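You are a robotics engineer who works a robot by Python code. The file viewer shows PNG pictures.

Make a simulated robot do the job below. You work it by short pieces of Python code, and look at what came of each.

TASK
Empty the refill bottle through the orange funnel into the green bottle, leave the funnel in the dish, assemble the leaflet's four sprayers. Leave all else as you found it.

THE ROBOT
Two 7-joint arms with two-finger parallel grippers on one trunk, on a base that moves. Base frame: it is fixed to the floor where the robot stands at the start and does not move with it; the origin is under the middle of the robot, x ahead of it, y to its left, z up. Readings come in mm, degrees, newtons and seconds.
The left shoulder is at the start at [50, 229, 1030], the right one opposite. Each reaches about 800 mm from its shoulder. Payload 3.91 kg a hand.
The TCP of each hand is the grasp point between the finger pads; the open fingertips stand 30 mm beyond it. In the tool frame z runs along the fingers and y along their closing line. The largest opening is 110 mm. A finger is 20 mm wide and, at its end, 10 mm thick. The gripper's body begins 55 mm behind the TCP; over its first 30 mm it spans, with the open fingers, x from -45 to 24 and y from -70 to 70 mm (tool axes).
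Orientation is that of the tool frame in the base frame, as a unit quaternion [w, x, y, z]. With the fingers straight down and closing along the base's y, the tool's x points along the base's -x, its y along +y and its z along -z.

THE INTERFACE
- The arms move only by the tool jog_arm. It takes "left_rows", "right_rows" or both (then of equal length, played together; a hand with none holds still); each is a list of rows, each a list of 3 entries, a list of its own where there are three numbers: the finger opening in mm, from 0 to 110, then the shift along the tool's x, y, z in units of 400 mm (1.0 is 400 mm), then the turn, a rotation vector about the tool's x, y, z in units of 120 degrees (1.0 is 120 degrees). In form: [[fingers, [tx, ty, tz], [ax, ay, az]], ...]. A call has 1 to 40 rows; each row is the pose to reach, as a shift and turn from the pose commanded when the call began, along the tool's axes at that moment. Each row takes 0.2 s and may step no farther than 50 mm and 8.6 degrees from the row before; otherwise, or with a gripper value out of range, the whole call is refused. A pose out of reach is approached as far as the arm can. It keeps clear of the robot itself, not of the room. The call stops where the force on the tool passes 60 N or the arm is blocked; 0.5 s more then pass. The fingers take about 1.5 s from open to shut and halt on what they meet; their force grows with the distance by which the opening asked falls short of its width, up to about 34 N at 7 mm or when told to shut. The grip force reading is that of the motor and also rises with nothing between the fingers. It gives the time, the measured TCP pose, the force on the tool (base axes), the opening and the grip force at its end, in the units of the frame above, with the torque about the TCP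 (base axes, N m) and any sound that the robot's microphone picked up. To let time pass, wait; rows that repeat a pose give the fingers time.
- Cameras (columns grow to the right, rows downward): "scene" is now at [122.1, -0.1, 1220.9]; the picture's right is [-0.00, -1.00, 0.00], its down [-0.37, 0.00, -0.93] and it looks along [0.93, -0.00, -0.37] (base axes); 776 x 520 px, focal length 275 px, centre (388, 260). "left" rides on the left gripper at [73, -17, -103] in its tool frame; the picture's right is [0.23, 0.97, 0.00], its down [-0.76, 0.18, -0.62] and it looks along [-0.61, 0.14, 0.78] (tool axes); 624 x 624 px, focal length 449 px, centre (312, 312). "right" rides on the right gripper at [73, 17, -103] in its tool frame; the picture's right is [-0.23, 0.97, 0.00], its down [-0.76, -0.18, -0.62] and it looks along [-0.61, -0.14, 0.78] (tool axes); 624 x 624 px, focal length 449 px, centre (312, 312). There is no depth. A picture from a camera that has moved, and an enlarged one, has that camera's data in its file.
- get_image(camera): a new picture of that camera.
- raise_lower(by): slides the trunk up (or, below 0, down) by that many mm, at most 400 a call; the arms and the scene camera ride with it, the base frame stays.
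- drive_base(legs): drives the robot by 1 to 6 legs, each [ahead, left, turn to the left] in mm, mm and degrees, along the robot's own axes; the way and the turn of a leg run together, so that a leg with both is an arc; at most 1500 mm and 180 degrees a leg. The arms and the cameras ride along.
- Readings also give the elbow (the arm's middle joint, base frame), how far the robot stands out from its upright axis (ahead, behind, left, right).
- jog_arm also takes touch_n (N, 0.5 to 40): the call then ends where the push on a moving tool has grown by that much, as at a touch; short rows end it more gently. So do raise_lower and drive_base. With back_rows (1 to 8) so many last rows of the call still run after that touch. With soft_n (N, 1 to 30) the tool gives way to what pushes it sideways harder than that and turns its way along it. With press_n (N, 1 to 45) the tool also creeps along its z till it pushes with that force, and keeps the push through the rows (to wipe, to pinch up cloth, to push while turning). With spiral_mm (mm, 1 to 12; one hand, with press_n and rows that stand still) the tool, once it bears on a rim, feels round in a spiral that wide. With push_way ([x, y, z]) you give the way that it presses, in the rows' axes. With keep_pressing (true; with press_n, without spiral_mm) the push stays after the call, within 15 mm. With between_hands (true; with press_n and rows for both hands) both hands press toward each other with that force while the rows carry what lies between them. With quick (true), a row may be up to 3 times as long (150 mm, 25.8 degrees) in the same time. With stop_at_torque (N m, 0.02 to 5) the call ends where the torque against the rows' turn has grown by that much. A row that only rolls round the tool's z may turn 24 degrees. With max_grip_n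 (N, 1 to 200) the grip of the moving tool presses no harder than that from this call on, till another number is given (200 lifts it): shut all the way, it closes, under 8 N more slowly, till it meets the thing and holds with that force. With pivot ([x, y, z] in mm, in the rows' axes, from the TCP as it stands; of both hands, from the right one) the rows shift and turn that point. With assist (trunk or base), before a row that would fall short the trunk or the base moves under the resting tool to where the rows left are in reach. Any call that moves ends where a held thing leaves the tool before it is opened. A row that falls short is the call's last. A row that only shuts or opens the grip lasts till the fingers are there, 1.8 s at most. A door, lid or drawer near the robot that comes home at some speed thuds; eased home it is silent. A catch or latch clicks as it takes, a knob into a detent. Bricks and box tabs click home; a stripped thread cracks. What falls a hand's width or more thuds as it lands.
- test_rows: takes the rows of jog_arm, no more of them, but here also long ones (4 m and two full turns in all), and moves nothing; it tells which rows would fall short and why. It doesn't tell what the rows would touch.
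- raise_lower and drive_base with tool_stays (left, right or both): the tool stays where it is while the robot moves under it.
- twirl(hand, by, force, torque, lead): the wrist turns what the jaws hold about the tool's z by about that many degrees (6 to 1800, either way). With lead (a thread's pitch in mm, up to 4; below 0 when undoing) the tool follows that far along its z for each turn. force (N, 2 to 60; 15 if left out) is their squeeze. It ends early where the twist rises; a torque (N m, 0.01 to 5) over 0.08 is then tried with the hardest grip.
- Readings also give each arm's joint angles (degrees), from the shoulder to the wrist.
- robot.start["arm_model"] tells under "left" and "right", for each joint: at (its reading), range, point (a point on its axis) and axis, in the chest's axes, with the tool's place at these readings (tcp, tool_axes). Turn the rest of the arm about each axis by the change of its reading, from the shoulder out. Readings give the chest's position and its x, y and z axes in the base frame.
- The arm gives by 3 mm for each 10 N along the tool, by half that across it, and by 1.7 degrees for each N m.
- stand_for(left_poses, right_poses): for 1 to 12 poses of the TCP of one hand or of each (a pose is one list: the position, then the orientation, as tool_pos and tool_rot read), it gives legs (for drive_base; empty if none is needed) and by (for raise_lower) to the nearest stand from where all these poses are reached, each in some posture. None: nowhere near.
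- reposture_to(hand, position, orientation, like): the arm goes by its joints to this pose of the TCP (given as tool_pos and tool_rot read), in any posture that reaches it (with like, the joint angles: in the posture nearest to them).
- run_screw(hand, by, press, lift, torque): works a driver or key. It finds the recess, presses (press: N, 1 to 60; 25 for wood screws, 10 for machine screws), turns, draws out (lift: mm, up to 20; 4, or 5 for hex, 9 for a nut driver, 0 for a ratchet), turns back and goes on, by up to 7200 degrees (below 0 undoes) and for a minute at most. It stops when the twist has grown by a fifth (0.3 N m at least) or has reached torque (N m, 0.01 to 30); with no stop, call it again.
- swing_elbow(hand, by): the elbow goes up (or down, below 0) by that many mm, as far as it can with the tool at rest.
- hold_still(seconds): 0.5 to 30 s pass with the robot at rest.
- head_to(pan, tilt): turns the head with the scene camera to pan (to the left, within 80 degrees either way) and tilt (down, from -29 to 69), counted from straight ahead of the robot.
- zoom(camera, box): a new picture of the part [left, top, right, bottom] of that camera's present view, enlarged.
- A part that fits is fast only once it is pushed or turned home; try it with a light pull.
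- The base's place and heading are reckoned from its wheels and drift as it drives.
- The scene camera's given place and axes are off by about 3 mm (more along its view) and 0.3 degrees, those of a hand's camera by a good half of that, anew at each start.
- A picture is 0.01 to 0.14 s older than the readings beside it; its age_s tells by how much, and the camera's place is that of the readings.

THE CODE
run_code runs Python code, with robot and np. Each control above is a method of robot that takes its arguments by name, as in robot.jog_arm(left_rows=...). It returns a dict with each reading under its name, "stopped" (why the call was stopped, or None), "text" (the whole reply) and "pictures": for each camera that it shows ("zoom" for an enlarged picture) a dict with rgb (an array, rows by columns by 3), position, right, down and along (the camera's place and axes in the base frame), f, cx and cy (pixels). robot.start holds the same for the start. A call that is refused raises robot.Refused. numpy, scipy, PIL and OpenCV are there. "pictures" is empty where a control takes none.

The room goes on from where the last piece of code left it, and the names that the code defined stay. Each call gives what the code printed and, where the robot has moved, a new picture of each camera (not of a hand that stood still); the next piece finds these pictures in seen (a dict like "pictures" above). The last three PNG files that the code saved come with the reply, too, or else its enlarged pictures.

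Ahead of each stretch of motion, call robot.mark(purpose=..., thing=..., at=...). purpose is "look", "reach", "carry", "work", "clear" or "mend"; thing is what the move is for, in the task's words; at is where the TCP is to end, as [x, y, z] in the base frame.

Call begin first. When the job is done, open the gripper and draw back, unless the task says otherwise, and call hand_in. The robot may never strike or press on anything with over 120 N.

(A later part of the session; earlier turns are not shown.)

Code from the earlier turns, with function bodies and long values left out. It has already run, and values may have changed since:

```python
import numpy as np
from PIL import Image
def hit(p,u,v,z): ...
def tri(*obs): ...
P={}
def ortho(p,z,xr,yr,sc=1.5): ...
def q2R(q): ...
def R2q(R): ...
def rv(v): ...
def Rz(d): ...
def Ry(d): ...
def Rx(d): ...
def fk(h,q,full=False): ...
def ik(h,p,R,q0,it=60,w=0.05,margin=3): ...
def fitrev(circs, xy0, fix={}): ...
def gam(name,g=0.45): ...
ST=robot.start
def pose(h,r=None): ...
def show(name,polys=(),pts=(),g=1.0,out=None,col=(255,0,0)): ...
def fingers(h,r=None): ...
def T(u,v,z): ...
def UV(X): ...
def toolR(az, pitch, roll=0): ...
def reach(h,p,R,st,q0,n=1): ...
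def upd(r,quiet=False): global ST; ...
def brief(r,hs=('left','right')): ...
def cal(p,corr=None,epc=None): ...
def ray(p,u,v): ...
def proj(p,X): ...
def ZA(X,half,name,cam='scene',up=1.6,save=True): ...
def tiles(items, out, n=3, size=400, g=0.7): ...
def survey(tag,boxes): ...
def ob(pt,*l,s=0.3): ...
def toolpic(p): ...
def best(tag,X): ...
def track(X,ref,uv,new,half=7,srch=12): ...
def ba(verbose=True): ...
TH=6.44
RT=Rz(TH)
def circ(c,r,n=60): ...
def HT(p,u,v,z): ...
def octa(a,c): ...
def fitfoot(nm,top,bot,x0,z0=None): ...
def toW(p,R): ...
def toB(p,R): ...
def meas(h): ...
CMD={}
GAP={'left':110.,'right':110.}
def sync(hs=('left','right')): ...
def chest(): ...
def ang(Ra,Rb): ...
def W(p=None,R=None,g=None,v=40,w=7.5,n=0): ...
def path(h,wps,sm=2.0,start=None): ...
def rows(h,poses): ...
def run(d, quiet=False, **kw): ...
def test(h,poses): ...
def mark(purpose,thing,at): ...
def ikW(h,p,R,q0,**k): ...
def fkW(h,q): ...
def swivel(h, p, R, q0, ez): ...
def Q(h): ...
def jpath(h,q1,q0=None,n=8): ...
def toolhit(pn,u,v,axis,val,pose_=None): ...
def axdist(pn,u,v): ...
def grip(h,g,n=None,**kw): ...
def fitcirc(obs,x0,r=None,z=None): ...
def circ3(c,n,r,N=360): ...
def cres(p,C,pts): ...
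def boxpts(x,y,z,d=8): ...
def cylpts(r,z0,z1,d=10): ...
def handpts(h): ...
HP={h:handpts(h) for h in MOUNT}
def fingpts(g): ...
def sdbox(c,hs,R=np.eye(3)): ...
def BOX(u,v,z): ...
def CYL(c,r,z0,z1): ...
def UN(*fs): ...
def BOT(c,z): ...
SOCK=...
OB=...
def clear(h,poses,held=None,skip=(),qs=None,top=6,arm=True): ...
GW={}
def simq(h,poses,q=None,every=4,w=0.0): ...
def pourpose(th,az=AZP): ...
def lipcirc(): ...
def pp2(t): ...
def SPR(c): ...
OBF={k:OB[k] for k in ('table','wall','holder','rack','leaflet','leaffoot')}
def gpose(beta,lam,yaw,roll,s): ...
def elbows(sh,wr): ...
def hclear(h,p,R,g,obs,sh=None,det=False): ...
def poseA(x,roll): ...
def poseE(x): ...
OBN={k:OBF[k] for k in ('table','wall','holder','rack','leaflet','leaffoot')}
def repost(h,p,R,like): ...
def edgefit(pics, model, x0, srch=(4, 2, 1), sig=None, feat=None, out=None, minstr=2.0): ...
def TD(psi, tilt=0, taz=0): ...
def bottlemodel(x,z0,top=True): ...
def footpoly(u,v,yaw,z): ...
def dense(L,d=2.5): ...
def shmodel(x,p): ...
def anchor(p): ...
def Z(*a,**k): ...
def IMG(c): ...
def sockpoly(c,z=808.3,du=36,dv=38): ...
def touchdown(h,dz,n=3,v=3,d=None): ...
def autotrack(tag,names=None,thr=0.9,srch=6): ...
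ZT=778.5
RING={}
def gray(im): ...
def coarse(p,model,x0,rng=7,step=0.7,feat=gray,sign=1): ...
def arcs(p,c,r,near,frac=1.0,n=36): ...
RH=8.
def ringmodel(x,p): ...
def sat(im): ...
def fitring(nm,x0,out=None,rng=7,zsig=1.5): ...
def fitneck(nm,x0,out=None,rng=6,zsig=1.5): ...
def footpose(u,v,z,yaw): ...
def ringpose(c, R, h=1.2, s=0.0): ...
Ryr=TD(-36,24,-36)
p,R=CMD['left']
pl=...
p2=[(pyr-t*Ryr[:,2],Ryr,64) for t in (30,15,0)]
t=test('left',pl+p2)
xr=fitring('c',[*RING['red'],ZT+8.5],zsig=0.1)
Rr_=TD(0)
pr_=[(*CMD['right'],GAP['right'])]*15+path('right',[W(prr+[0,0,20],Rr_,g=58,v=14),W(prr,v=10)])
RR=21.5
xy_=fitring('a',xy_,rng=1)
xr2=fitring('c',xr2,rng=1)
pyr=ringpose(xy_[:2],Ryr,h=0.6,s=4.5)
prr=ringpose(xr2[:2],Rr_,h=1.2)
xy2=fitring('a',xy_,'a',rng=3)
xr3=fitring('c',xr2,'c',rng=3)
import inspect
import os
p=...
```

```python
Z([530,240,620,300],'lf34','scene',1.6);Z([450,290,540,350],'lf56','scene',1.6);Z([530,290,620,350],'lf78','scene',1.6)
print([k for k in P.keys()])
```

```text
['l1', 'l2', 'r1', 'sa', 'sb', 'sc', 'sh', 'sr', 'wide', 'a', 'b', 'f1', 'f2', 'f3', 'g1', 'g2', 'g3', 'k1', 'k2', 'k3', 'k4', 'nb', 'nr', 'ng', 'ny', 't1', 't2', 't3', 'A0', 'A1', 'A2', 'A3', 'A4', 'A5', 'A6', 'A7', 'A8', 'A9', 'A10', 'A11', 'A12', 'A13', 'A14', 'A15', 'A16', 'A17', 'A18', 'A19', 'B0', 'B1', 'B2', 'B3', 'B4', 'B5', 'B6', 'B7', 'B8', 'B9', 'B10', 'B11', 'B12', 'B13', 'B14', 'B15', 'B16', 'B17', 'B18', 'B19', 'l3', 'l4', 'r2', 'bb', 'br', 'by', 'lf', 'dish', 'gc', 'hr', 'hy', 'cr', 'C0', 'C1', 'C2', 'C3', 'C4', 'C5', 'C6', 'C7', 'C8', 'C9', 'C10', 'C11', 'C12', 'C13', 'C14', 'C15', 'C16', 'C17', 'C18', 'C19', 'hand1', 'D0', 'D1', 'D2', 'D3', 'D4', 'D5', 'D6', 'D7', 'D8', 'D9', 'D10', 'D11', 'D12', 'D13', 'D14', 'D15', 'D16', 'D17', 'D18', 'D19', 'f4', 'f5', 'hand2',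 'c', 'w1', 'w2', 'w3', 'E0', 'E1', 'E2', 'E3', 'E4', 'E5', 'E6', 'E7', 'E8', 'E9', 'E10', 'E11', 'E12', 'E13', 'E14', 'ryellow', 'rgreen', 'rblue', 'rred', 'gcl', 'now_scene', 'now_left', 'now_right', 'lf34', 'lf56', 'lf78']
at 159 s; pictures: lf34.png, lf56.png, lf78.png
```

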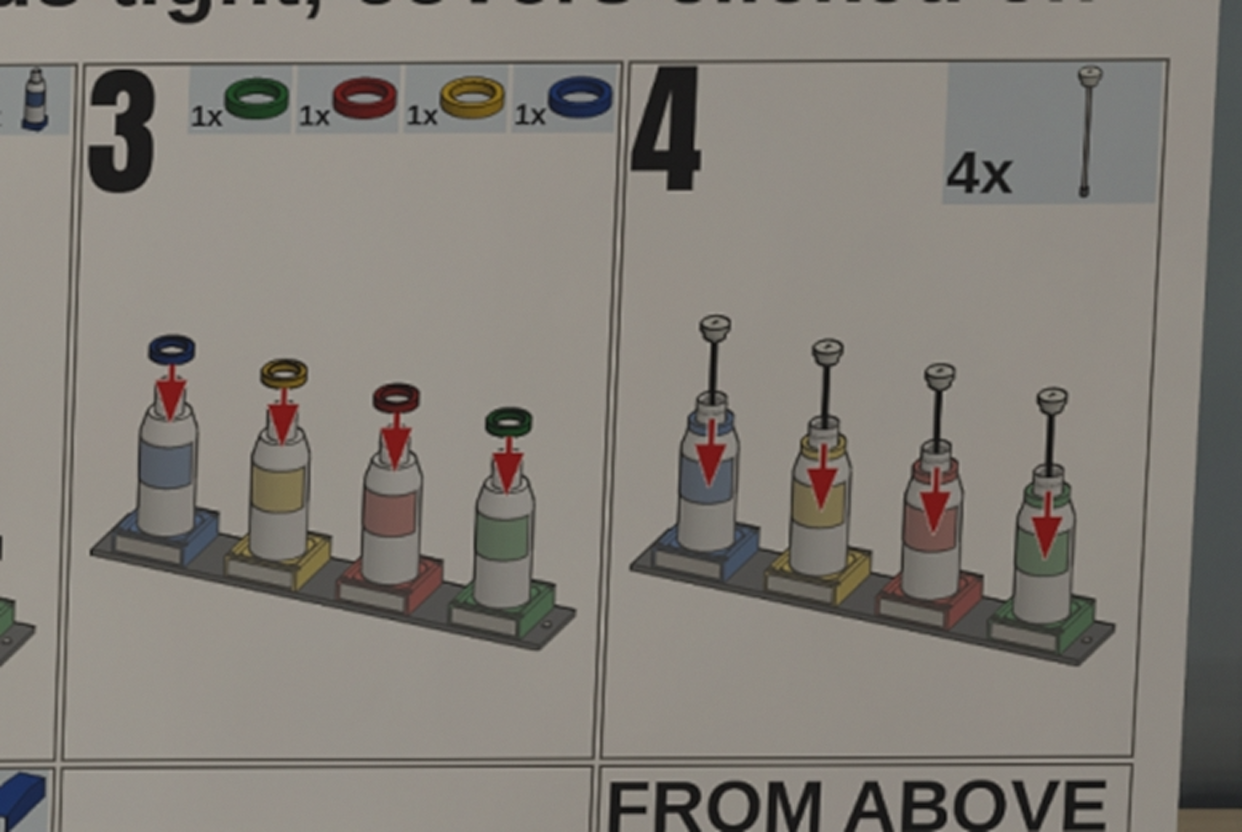

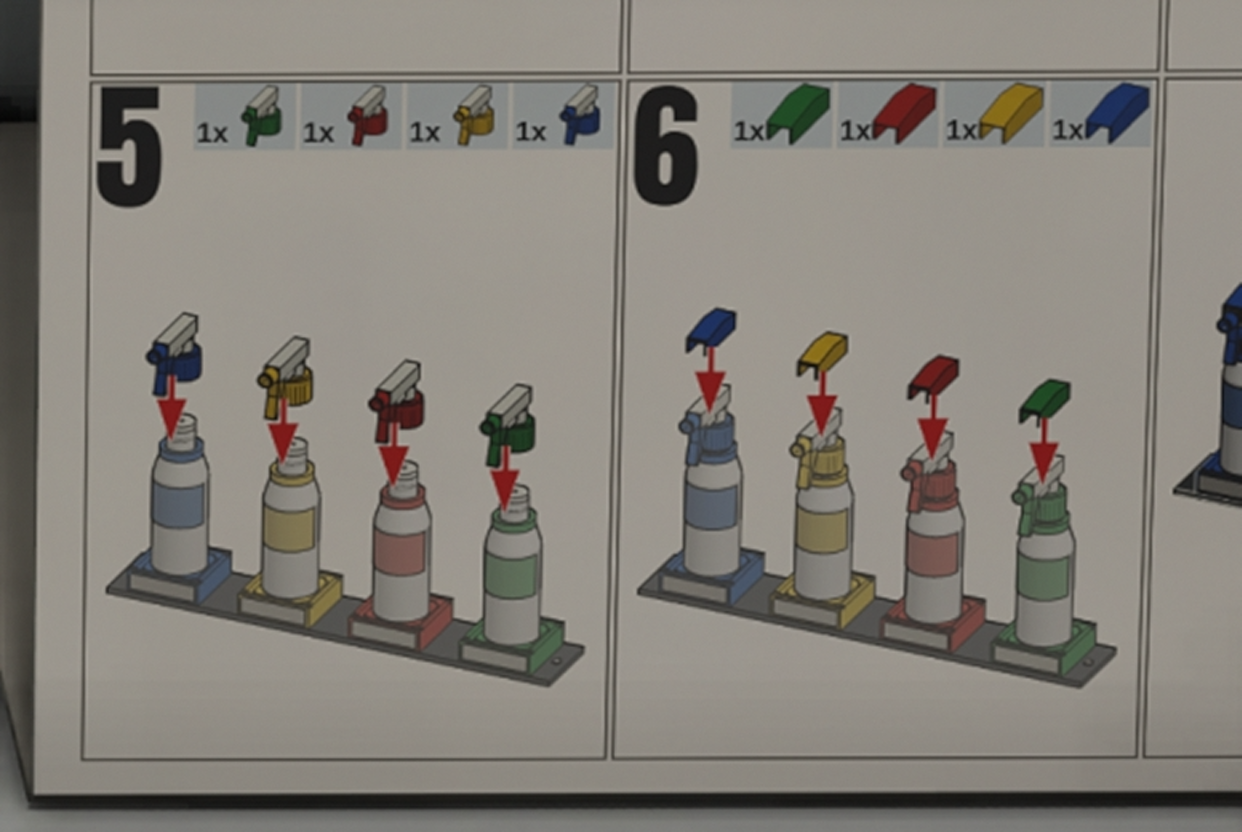

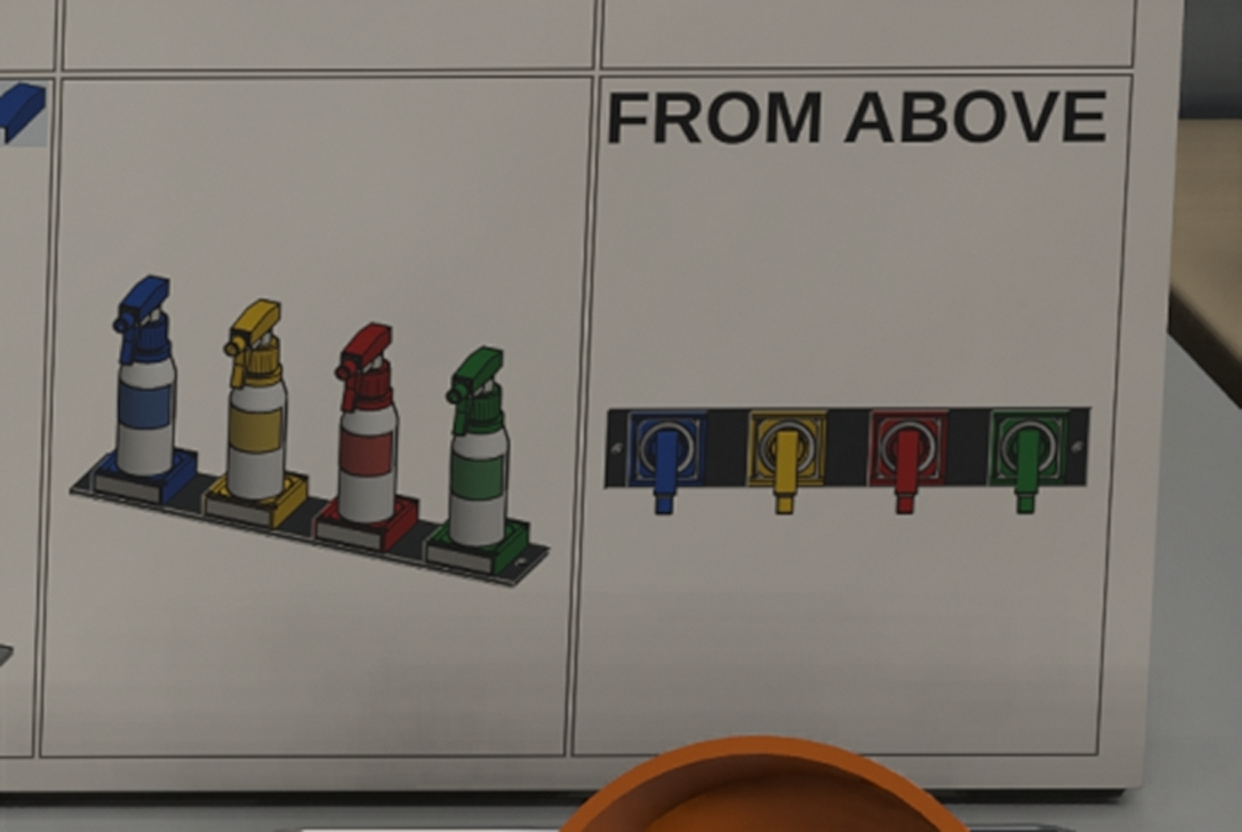

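```python
print(xy2,xr3,RH,RR)
for h in ('left','right'):
    print(h,UV(CMD[h][0]).round(1),UV(meas(h)[0]).round(1))
ZA(T(*xy2),45,'hy1','left');ZA(T(*xr3),45,'hr1','right')
xy4=fitring('hy1',xy2,'hy1f',rng=3);xr4=fitring('hr1',xr3,'hr1f',rng=3)
OFF={'left':CMD['left'][1].T@(T(*xy4)-CMD['left'][0]),'right':CMD['right'][1].T@(T(*xr4)-CMD['right'][0])}
print(OFF)
print({k:None for k in OB})
```

```text
[879.56 302.02 784.83] [ 603.76 -513.43  786.78] 8.0 21.5
left [872.2 307.5 811. ] [872.8 309.1 811.3]
right [ 604.  -513.6  810. ] [ 604.  -513.2  810.2]
fit [879.55 302.02 784.84] n 62 inl 0.87
fit [ 603.72 -513.44  786.69] n 70 inl 0.91
{'left': array([-2.24,  0.14, 27.65]), 'right': array([-0.2 , -0.12, 23.28])}
{'table': None, 'wall': None, 'holder': None, 'rack': None, 'tubes': None, 'leaflet': None, 'leaffoot': None, 'green': None, 'blue': None, 'red': None, 'yellow': None, 'refill': None, 'funnel': None, 'dish': None, 'heads': None, 'ycov': None, 'rcov': None}
at 159 s; pictures: hr1.png, hy1f.png, hr1f.png
```

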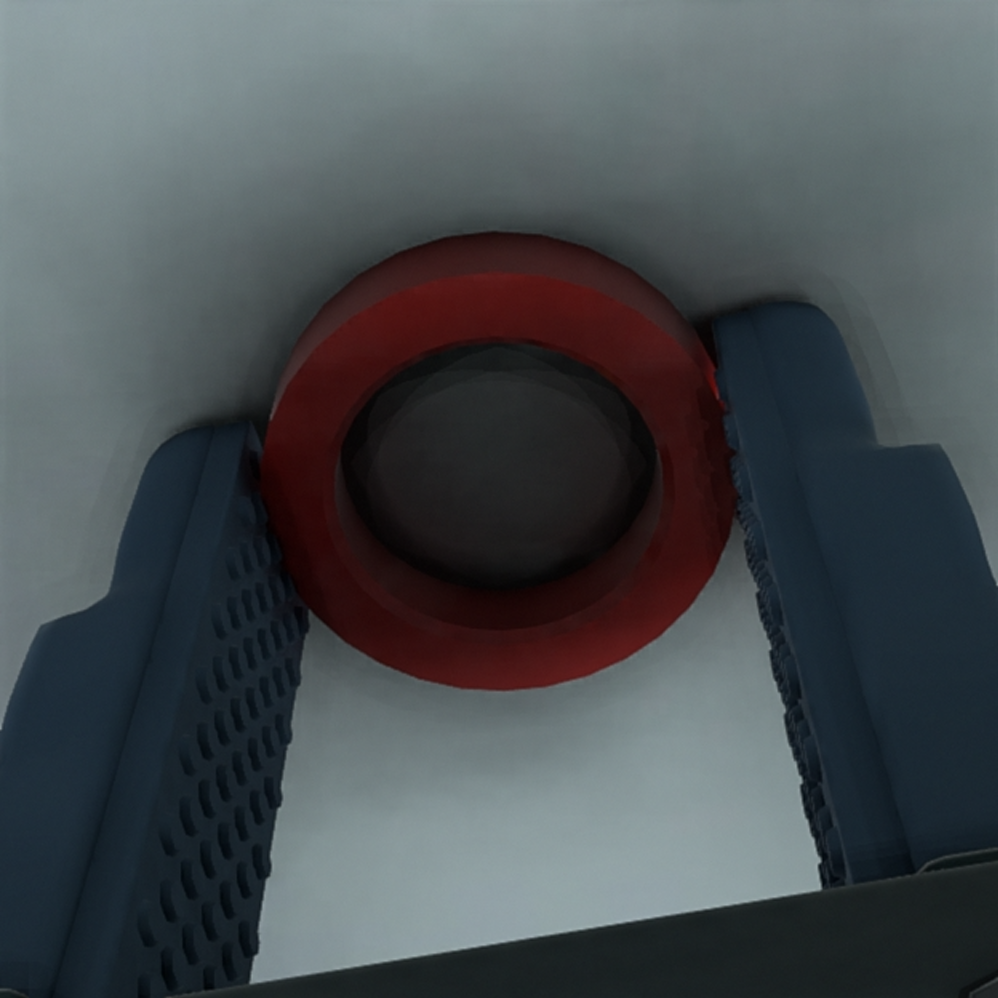

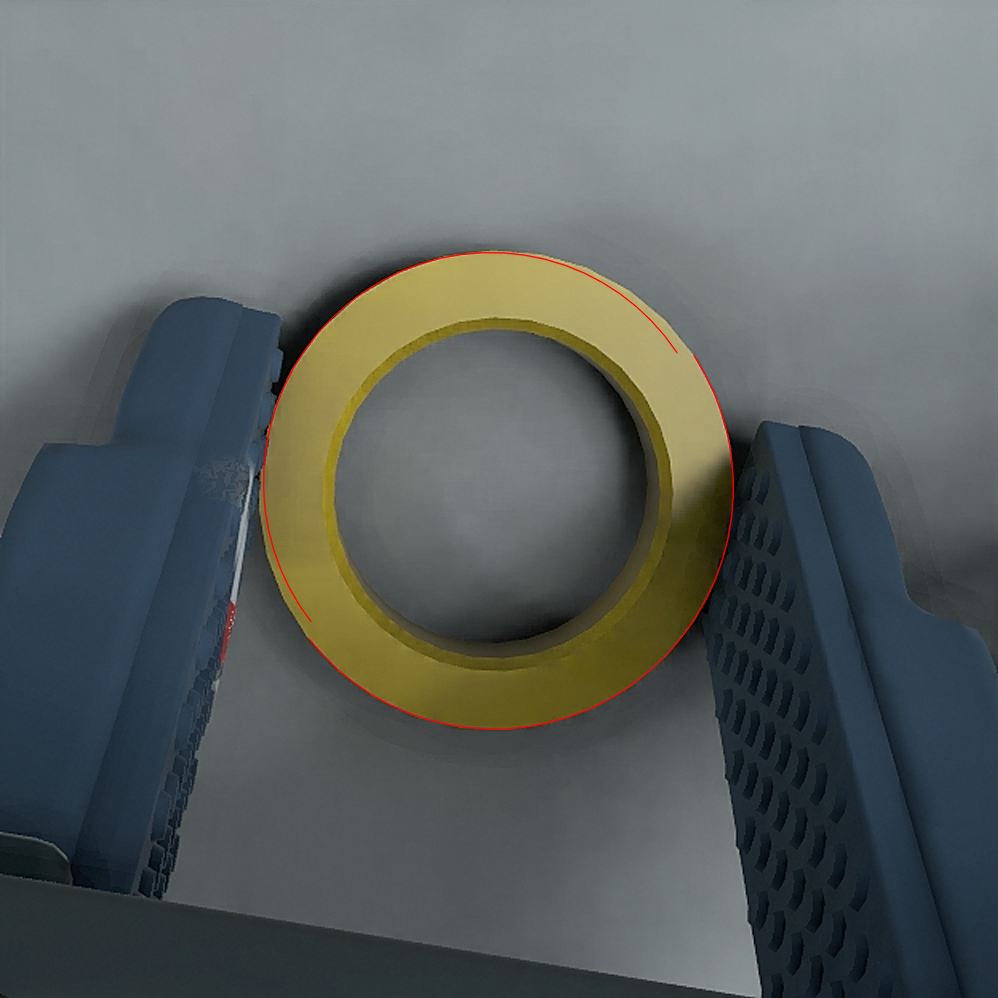

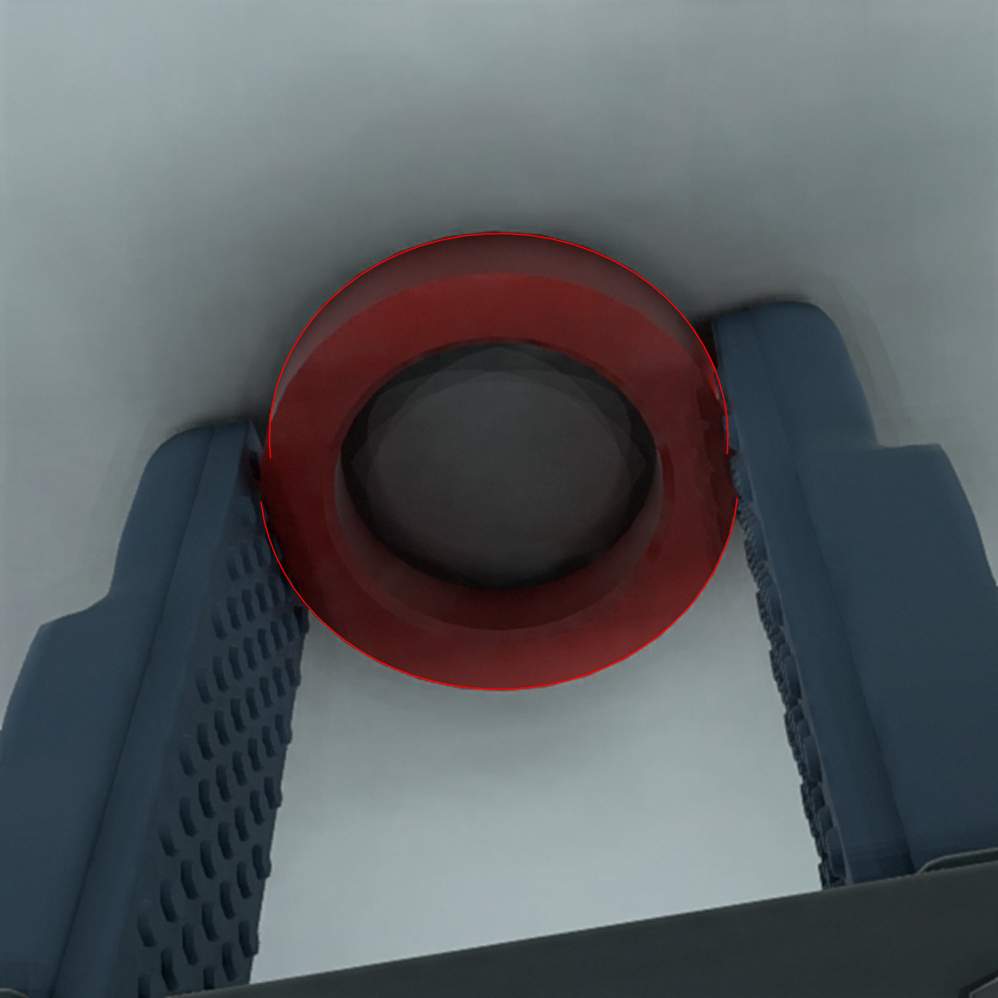

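```python
for k,c in SOCK.items(): OB[k]=BOT(c,783)
OB['refill']=CYL((466,230),36,ZT,930)
OB['funnel']=CYL((700,-350),60,ZT,870)
def cl1(h,p,R,g,skip=('table',)):
    X=np.vstack([HP[h],fingpts(g)])@R.T+p;X=X@RT
    d=sorted([(round(float(f(X).min())),on) for on,f in OB.items() if on not in skip]);return d[:2]
for nm in ('green','blue'):
  for h in ('left','right'):
    if nm=='blue' and h=='left': continue
    res=[]
    for psi in range(-120,121,15):
        for tilt in (-20,-10,0,10,20,30):
            R=TD(psi,abs(tilt),psi if tilt>=0 else psi+180);p=ringpose(RING[nm],R,1.2,0 if tilt==0 else 5)
            d=cl1(h,p,R,54);res.append((d[0][0],psi,tilt,d))
    res.sort(reverse=True);print(nm,h);[print('  ',r) for r in res[:10]]
```

```text
green left
   (14, 60, 0, [(14, 'holder'), (19, 'red')])
   (14, -120, 0, [(14, 'holder'), (19, 'red')])
   (13, 105, 30, [(13, 'rack'), (14, 'holder')])
   (13, 90, -20, [(13, 'holder'), (17, 'red')])
   (13, 75, -20, [(13, 'holder'), (20, 'red')])
   (13, 60, -10, [(13, 'holder'), (21, 'rack')])
   (13, -90, 20, [(13, 'holder'), (17, 'red')])
   (13, -105, 20, [(13, 'holder'), (20, 'red')])
   (13, -120, 10, [(13, 'holder'), (21, 'rack')])
   (12, 75, -10, [(12, 'holder'), (16, 'red')])
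green right
   (18, -30, 0, [(18, 'rack'), (19, 'red')])
   (18, -30, -10, [(18, 'rack'), (18, 'tubes')])
   (16, -45, -10, [(16, 'red'), (18, 'holder')])
   (13, 105, 30, [(13, 'rack'), (14, 'holder')])
   (13, 90, -20, [(13, 'holder'), (17, 'red')])
   (13, 75, -20, [(13, 'holder'), (17, 'tubes')])
   (13, -90, 20, [(13, 'holder'), (17, 'red')])
   (13, -105, 20, [(13, 'holder'), (19, 'red')])
   (12, 75, -10, [(12, 'holder'), (16, 'red')])
   (12, -105, 10, [(12, 'holder'), (16, 'red')])
blue right
   (44, -30, 0, [(44, 'leaflet'), (45, 'leaffoot')])
   (43, -15, 0, [(43, 'leaflet'), (45, 'green')])
   (40, 0, 0, [(40, 'leaflet'), (46, 'holder')])
   (40, -45, -10, [(40, 'leaffoot'), (41, 'leaflet')])
   (38, -45, 0, [(38, 'leaflet'), (39, 'leaffoot')])
   (34, 120, 20, [(34, 'leaffoot'), (36, 'leaflet')])
   (34, 105, 10, [(34, 'leaffoot'), (34, 'leaflet')])
   (34, 90, 0, [(34, 'holder'), (34, 'leaflet')])
   (34, 15, 0, [(34, 'leaflet'), (36, 'green')])
   (34, -60, 0, [(34, 'leaflet'), (35, 'leaffoot')])
at 159 s; pictures: none, as the robot has not moved
```

```python
GW['left']=42;GW['right']=42
def ringat(h,c,ztop,R): return T(c[0],c[1],ztop)-R@OFF[h]
ringpts=lambda h: cylpts(21.5,-8,0,6)@CMD[h][1]+OFF[h]
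HELD={h:ringpts(h) for h in OFF}
pl,Rl=CMD['left'];pr,Rr=CMD['right']
Rr2=TD(15)
PL=path('left',[W(pl+T(-5,5,18),v=12),W(pl+T(-40,35,110),v=32),W(T(735,335,1020),v=32),W(T(660,300,1035),v=30)],sm=2.5)
PR=path('right',[W(pr+T(0,0,20),v=12),W(T(606,-480,910),v=40),W(T(620,-300,1015),R=TD(6),v=45),W(T(630,-60,1030),R=Rr2,v=45),W(ringat('right',SOCK['red'],961+8+24,Rr2),v=25)],sm=2.5)
print(len(PL),len(PR))
clear('left',PL,held=HELD['left'],skip=('table',));clear('right',PR,held=HELD['right'],skip=('table',))
test('left',PL);test('right',PR)
```

```text
15 20
clear: [(16, 'hand-rack', 0), (33, 'fing-rack', 0), (42, 'held-blue', 14), (43, 'fing-blue', 13), (43, 'held-rack', 0), (46, 'hand-tubes', 0)] q end [ 103.   58. -106.  120.  -98.   61.   29.]
clear: [(26, 'held-red', 19), (27, 'fing-red', 18), (35, 'held-green', 13), (37, 'fing-green', 15), (41, 'fing-dish', 0), (49, 'hand-heads', 0)] q end [ 93.  31. -95. 106. -88.  86.  59.]
test: every row is in reach
test: every row is in reach
at 159 s; pictures: scene
```

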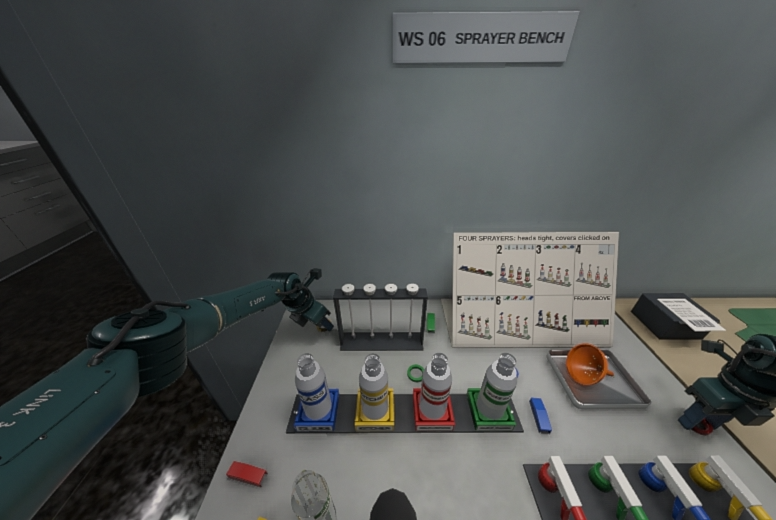

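```python
mark('carry','red ring and yellow ring',PR[-1][0])
r=run({'left':PL,'right':PR})
ZA(T(632,25.8,965),60,'nr1','right')
```

```text
left world [ 659.1  299.2 1034.1] err [-0.9 -0.8 -0.9] ang 0.1
right world [ 629.4   26.5 1015.2] err [-2.8  0.8 -1.1] ang 0.2
t 163.0 stopped None ["left joints allow a turn about the tool's z of: [200.0, -140.0]", "right joints allow a turn about the tool's z of: [110.0, -230.0]"] chest [192.6, 136.3, 1209.2]
  left uvz [ 656.7  299.  1034.6] F [0.  0.4 0.1] M [0.03 0.01 0.03] gap 42.3 grip 12.0 q [105, 57, -108, 120, -97, 60, 29] elb [ 433.  594. 1251.]
  right uvz [ 627.5   26.6 1015. ] F [ 0.3 -0.3 -0.2] M [-0.01 -0.01 -0.01] gap 41.7 grip 11.8 q [93, 31, -94, 106, -88, 86, 60] elb [ 528. -260. 1222.]
at 163 s; pictures: scene, right, left, nr1.png
```

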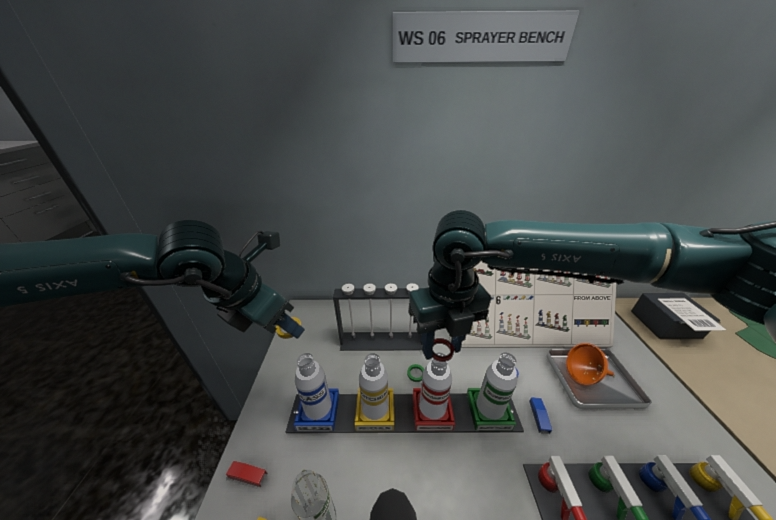

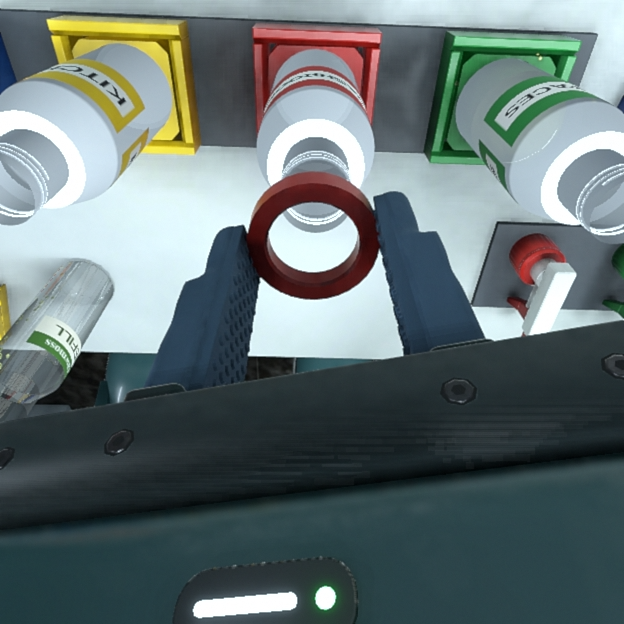

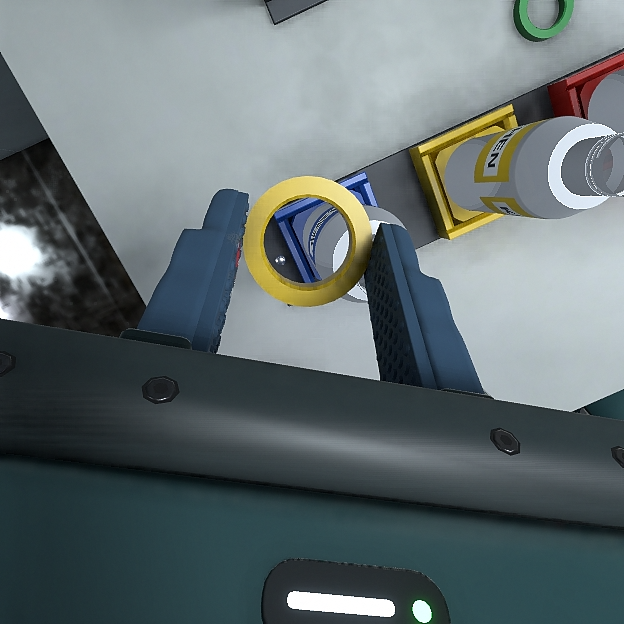

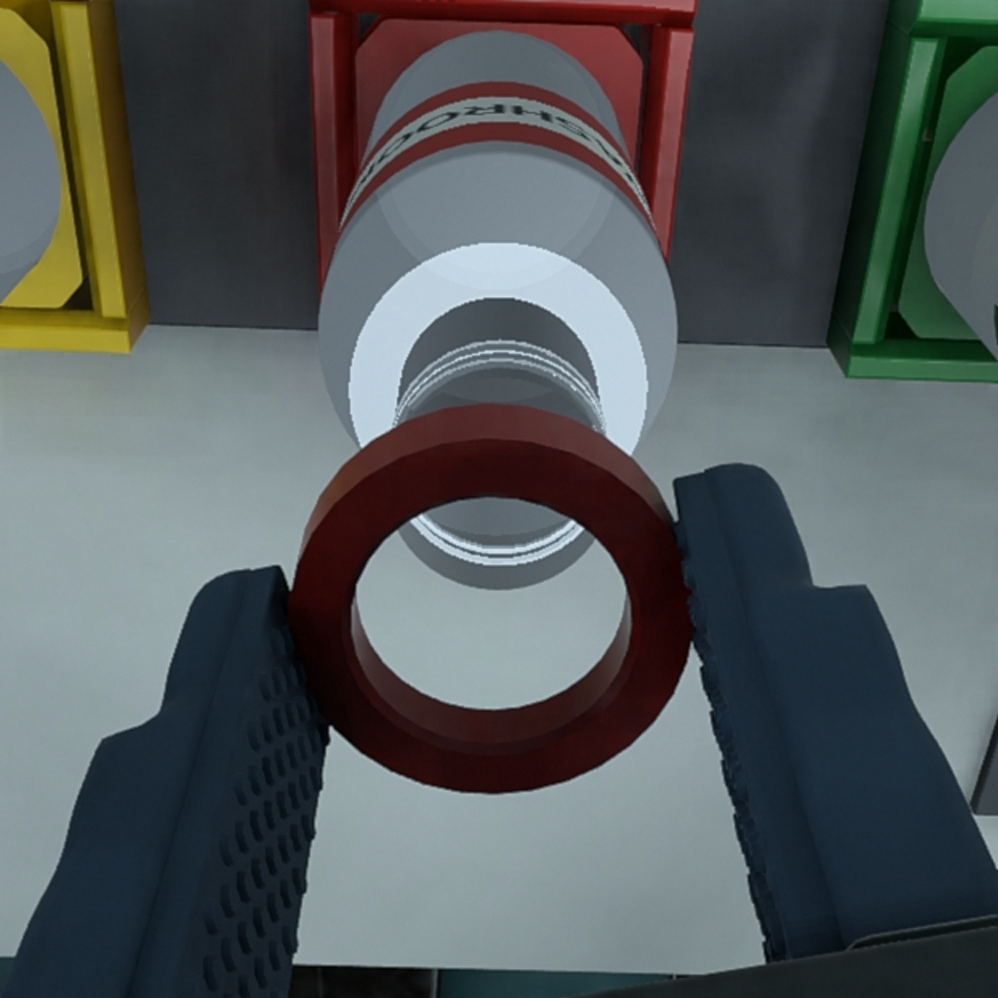

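```python
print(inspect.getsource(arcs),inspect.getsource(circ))
def arcdir(c,r,az,half,n=40):
    a=np.radians(az+TH+np.linspace(-half,half,n));return c+np.stack([r*np.cos(a),r*np.sin(a),0*a],1)
def camaz(p,c):
    d=UV(cal(p)['position']-c);return np.degrees(np.arctan2(d[1],d[0]))
def shmodel2(x,p):
    c=T(*x[:3]);az=camaz(p,c);return [arcdir(c,21,az,100,60),arcdir(c,x[3] if len(x)>3 else 14,az,70,30)]
print(TH)
x=coarse(P['nr1'],lambda x,p:[shmodel2(x,p)[0]],[632,25.8,929],6)
xn=edgefit([P['nr1']],shmodel2,list(x)+[14],srch=(1.0,0.6),out=['nr1f'],minstr=2,sig=[20,20,3,2])
xn2=edgefit([P['nr1']],lambda x,p:shmodel2([x[0],x[1],929],p),x[:2],srch=(1.0,0.6),minstr=2)
c=UV(CMD['right'][0]+CMD['right'][1]@OFF['right']);print('ring pred',c)
xr=fitring('nr1',c,'nr1r',rng=2)
```

```text
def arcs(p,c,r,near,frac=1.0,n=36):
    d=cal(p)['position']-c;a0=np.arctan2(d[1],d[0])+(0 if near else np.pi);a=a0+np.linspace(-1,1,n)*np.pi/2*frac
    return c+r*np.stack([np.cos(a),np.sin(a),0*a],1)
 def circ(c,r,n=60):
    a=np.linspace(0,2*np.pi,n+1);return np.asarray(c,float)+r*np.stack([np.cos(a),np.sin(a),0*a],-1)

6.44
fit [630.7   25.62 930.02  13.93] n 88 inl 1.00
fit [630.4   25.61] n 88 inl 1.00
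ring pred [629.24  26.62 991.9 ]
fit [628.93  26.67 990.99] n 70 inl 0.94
at 163 s; pictures: nr1f.png, nr1r.png
```

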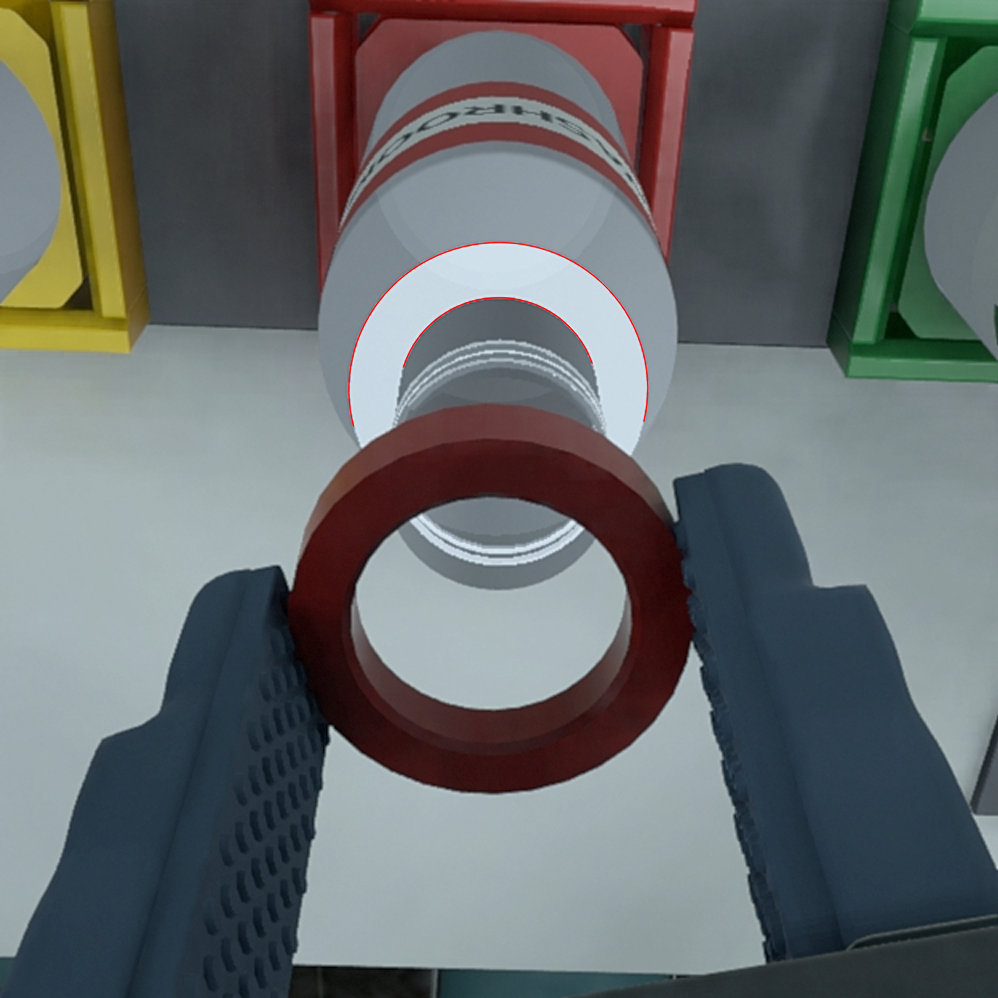

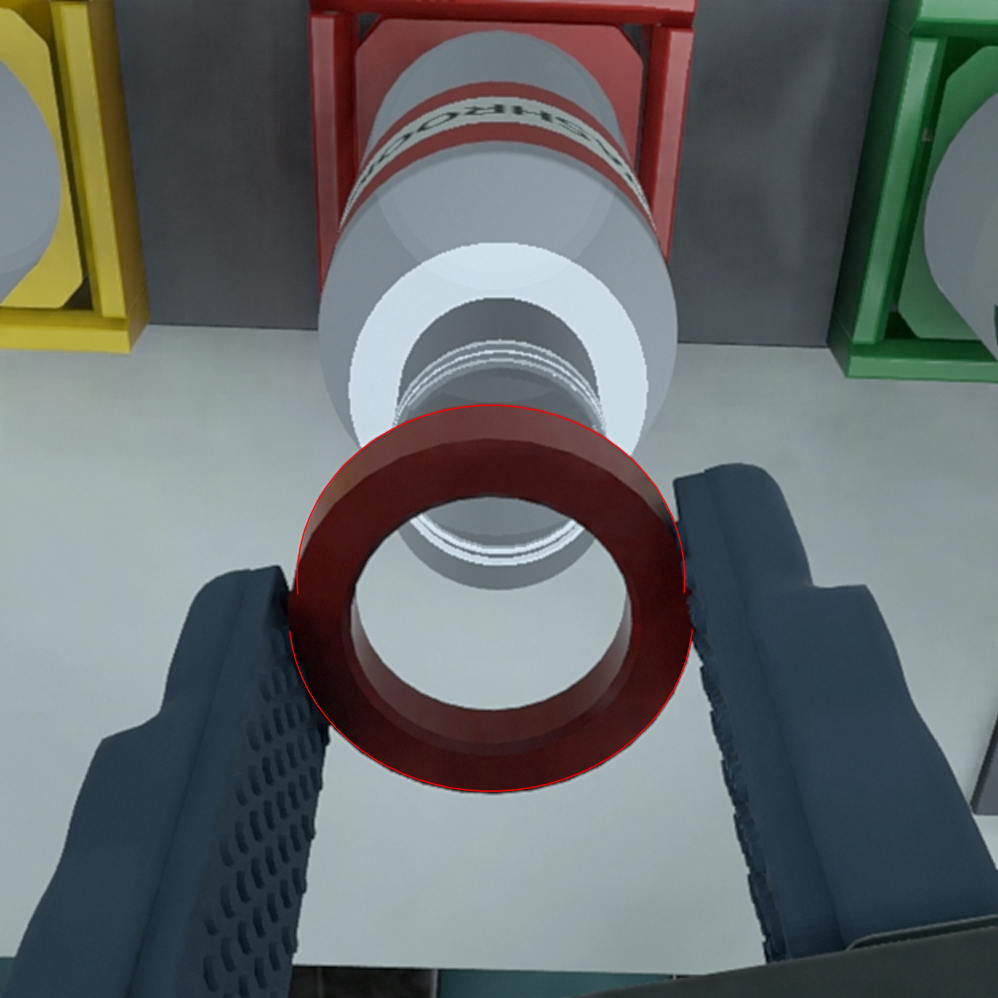

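```python
def ringdown(h,dxy,dz,n=4):
    p,R=CMD[h];d=T(dxy[0],dxy[1],0)
    ps=path(h,[W(p+d+[0,0,-12],v=5),W(p+d+[0,0,-dz],v=5)],sm=1)
    return ps
ps=ringdown('right',(1.5,-1.0),56)
mark('carry','red ring',ps[-1][0])
r=run({'right':ps},touch_n=4)
print('ring top',UV(CMD['right'][0]+CMD['right'][1]@OFF['right']))
ZA(T(632,25.8,940),50,'nr2','right');ZA(T(632,25.8,940),60,'nr2s','scene')
```

```text
right world [631.9  24.2 962.4] err [ 0.9 -1.3  3.2] ang 0.2
t 166.3 stopped stopped in row 13 (right hand): the force on the tool changed by as much as was asked; the commanded pose now lies on the row's line, as far along as the tool got ["right joints allow a turn about the tool's z of: [110.0, -230.0]", "stopped in row 13 (right hand): the force on the tool changed by as much as was asked; the commanded pose now lies on the row's line, as far along as the tool got"] chest [192.5, 136.2, 1209.1]
  right uvz [630.3  23.6 963. ] F [0.3 0.1 0.7] M [-0.03 -0.01 -0.02] gap 41.7 grip 12.0 q [88, 31, -98, 105, -94, 82, 59] elb [ 531. -254. 1194.]
ring top [631.68  24.35 939.1 ]
at 166 s; pictures: scene, right, nr2.png, nr2s.png
```

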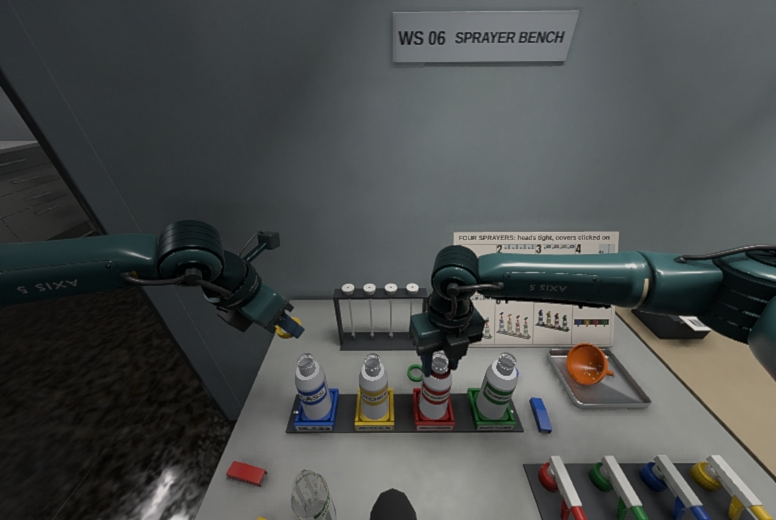

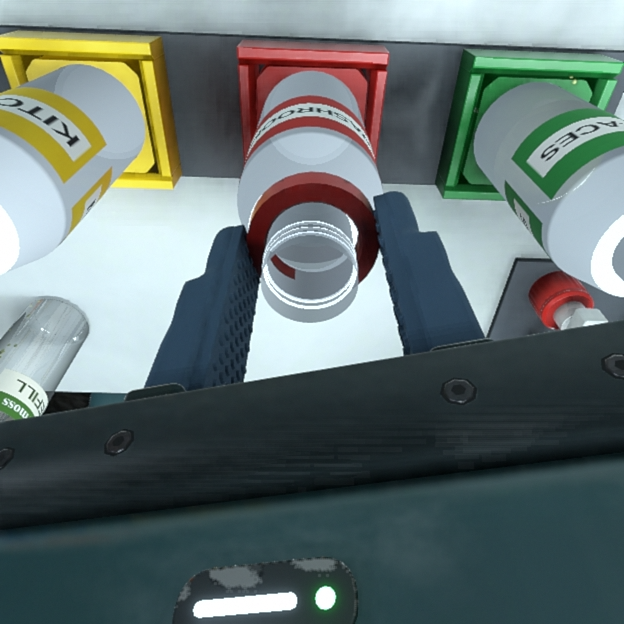

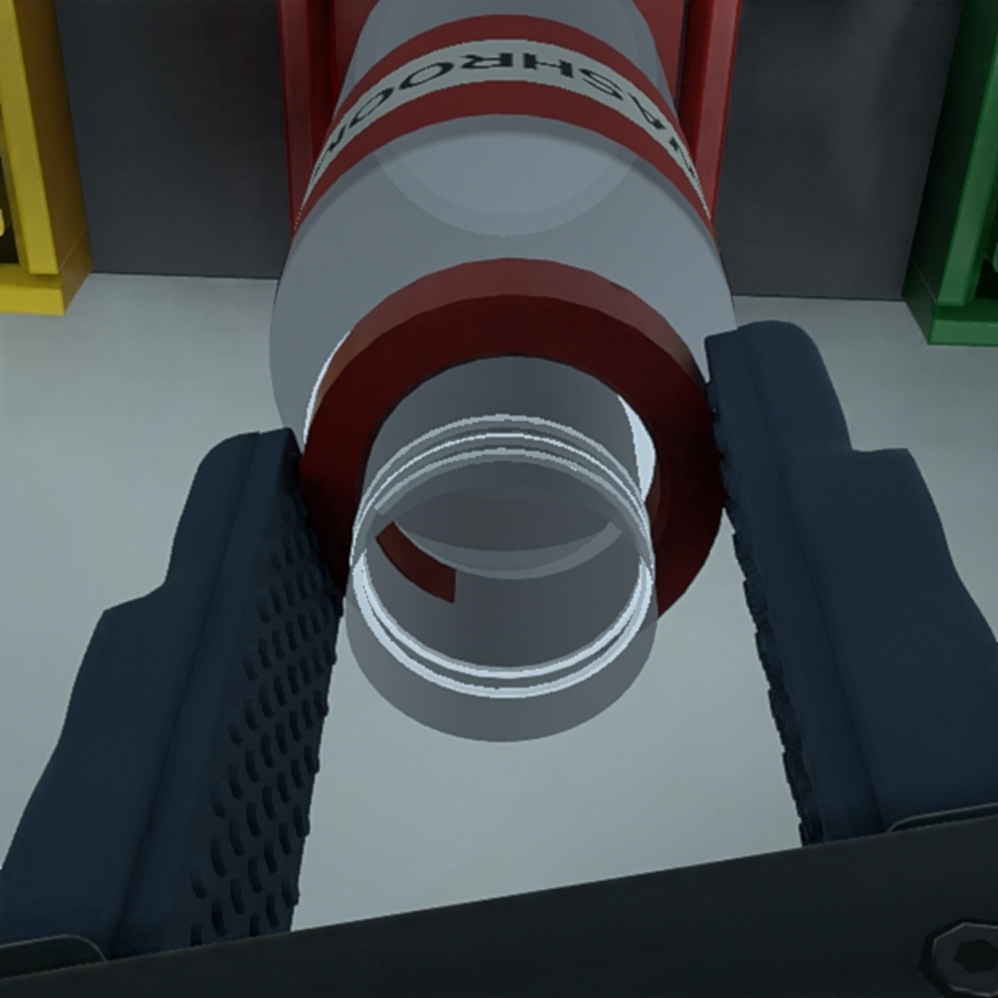

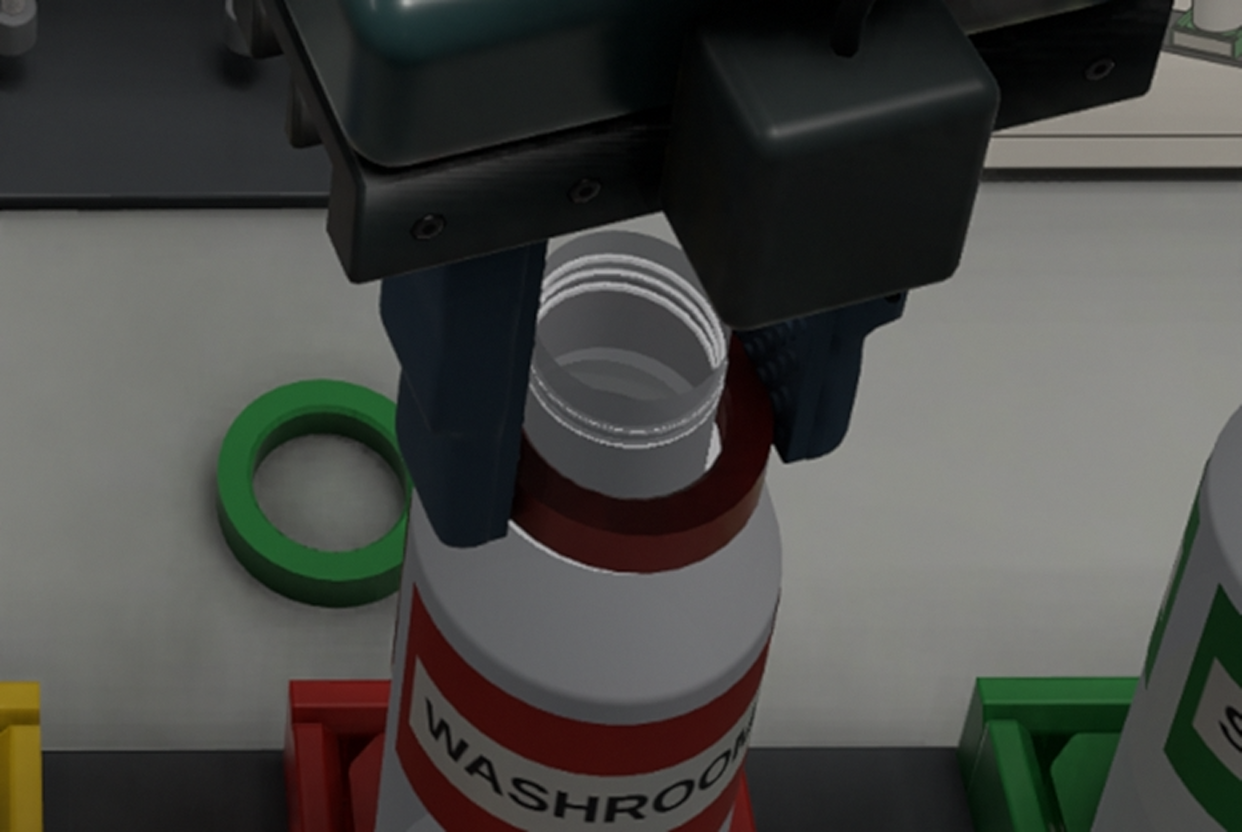

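```python
pr,Rr=CMD['right'];pl,Rl=CMD['left']
Rb_=TD(-15);pb=ringpose(RING['blue'],Rb_,1.2,0)
GW['right']=0;GAP['right']=42
PR=path('right',[W(g=56,n=2.5),W(pr+[0,0,58],v=25),W(T(690,-60,1025),R=TD(5),v=40),W(T(724,-165,960),R=TD(-10),v=40),W(pb+[0,0,45],R=Rb_,g=58,v=35)],sm=2)
Rl2=Rl
PL=path('left',[W(n=6),W(T(635,215,1040),v=25),W(ringat('left',SOCK['yellow'],961+8+20,Rl2),v=20)],sm=2.5)
print(len(PR),len(PL))
clear('left',PL,held=HELD['left'],skip=('table',));clear('right',PR,skip=('table',))
def hh(PL,PR):
    N=max(len(PL),len(PR));o=[]
    for k in range(N):
        a=PL[min(k,len(PL)-1)];b=PR[min(k,len(PR)-1)]
        A=np.vstack([HP['left'],fingpts(a[2])])[::5]@a[1].T+a[0];B=np.vstack([HP['right'],fingpts(b[2])])[::5]@b[1].T+b[0]
        o.append(round(cKDTree(A).query(B)[0].min()))
    print('hand-hand',o)
from scipy.spatial import cKDTree
hh(PL,PR);test('left',PL);test('right',PR)
```

```text
16 16
clear: [(22, 'held-yellow', 15), (25, 'fing-yellow', 15), (41, 'held-blue', 6), (43, 'fing-blue', 0), (80, 'fing-red', 15), (86, 'held-red', 15)] q end [ 102.   31. -106.  120. -107.   63.   59.]
clear: [(2, 'fing-red', 0), (43, 'fing-green', 7), (45, 'hand-green', 14), (56, 'fing-yellow', 2), (57, 'fing-holder', 15), (57, 'hand-red', 0)] q end [  77.   44. -100.   78.  -95.   69.   50.]
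hand-hand [178, 178, 178, 176, 175, 184, 209, 232, 247, 260, 277, 286, 279, 266, 261, 259]
test: every row is in reach
test: every row is in reach
at 166 s; pictures: scene
```

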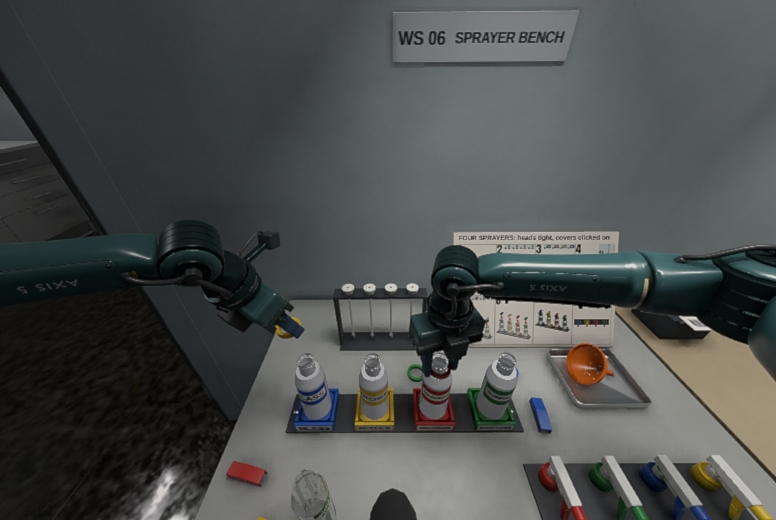

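```python
mark('clear','red ring',pr+[0,0,58])
grip('right',56)
pr,Rr=CMD['right']
PR=path('right',[W(pr+[0,0,58],v=25),W(T(690,-60,1025),R=TD(5),v=40),W(T(724,-165,960),R=TD(-10),v=40),W(pb+[0,0,45],R=Rb_,g=58,v=35)],sm=2)
PL=path('left',[W(n=3),W(T(635,215,1040),v=25),W(ringat('left',SOCK['yellow'],961+8+20,Rl2),v=20)],sm=2.5)
hh(PL,PR)
mark('reach','blue ring',PR[-1][0])
r=run({'left':PL,'right':PR})
ZA(T(632,145.7,960),45,'ny1','left');ZA(T(726,-172.5,783),55,'rb1','right')
```

```text
right world [632.   24.1 962.3] err [ 0.1 -0.1 -0.1] ang 0.0
t 166.9 stopped None ["right joints allow a turn about the tool's z of: [110.0, -230.0]"] chest [192.6, 136.2, 1209.2]
  right uvz [630.4  23.5 962.9] F [0. 0. 0.] M [0.02 0.03 0.  ] gap 56.3 grip 0.1 q [88, 31, -98, 105, -94, 82, 59] elb [ 531. -254. 1194.]
hand-hand [177, 175, 177, 190, 210, 223, 235, 249, 265, 272, 264, 257, 257, 259]
left world [ 622.9  150.4 1015.3] err [-1.8 -0.8  0.1] ang 0.1
right world [ 727.9 -172.6  854.6] err [ 1.9 -0.1 -0.1] ang 0.3
t 170.7 stopped None ["left joints allow a turn about the tool's z of: [240.0, -120.0]", "right joints allow a turn about the tool's z of: [120.0, -220.0]"] chest [191.9, 138.1, 1207.6]
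  left uvz [ 622.5  150.3 1015.5] F [ 0.4 -0.1  0.4] M [-0.01  0.   -0.05] gap 42.3 grip 11.5 q [101, 31, -106, 120, -107, 63, 59] elb [ 525.  486. 1257.]
  right uvz [ 727.1 -172.5  854. ] F [-0.6  0.1 -0.4] M [-0.01  0.04  0.01] gap 57.9 grip 0.0 q [77, 44, -99, 77, -96, 70, 50] elb [ 483. -315. 1149.]
at 171 s; pictures: scene, right, left, ny1.png, rb1.png
```

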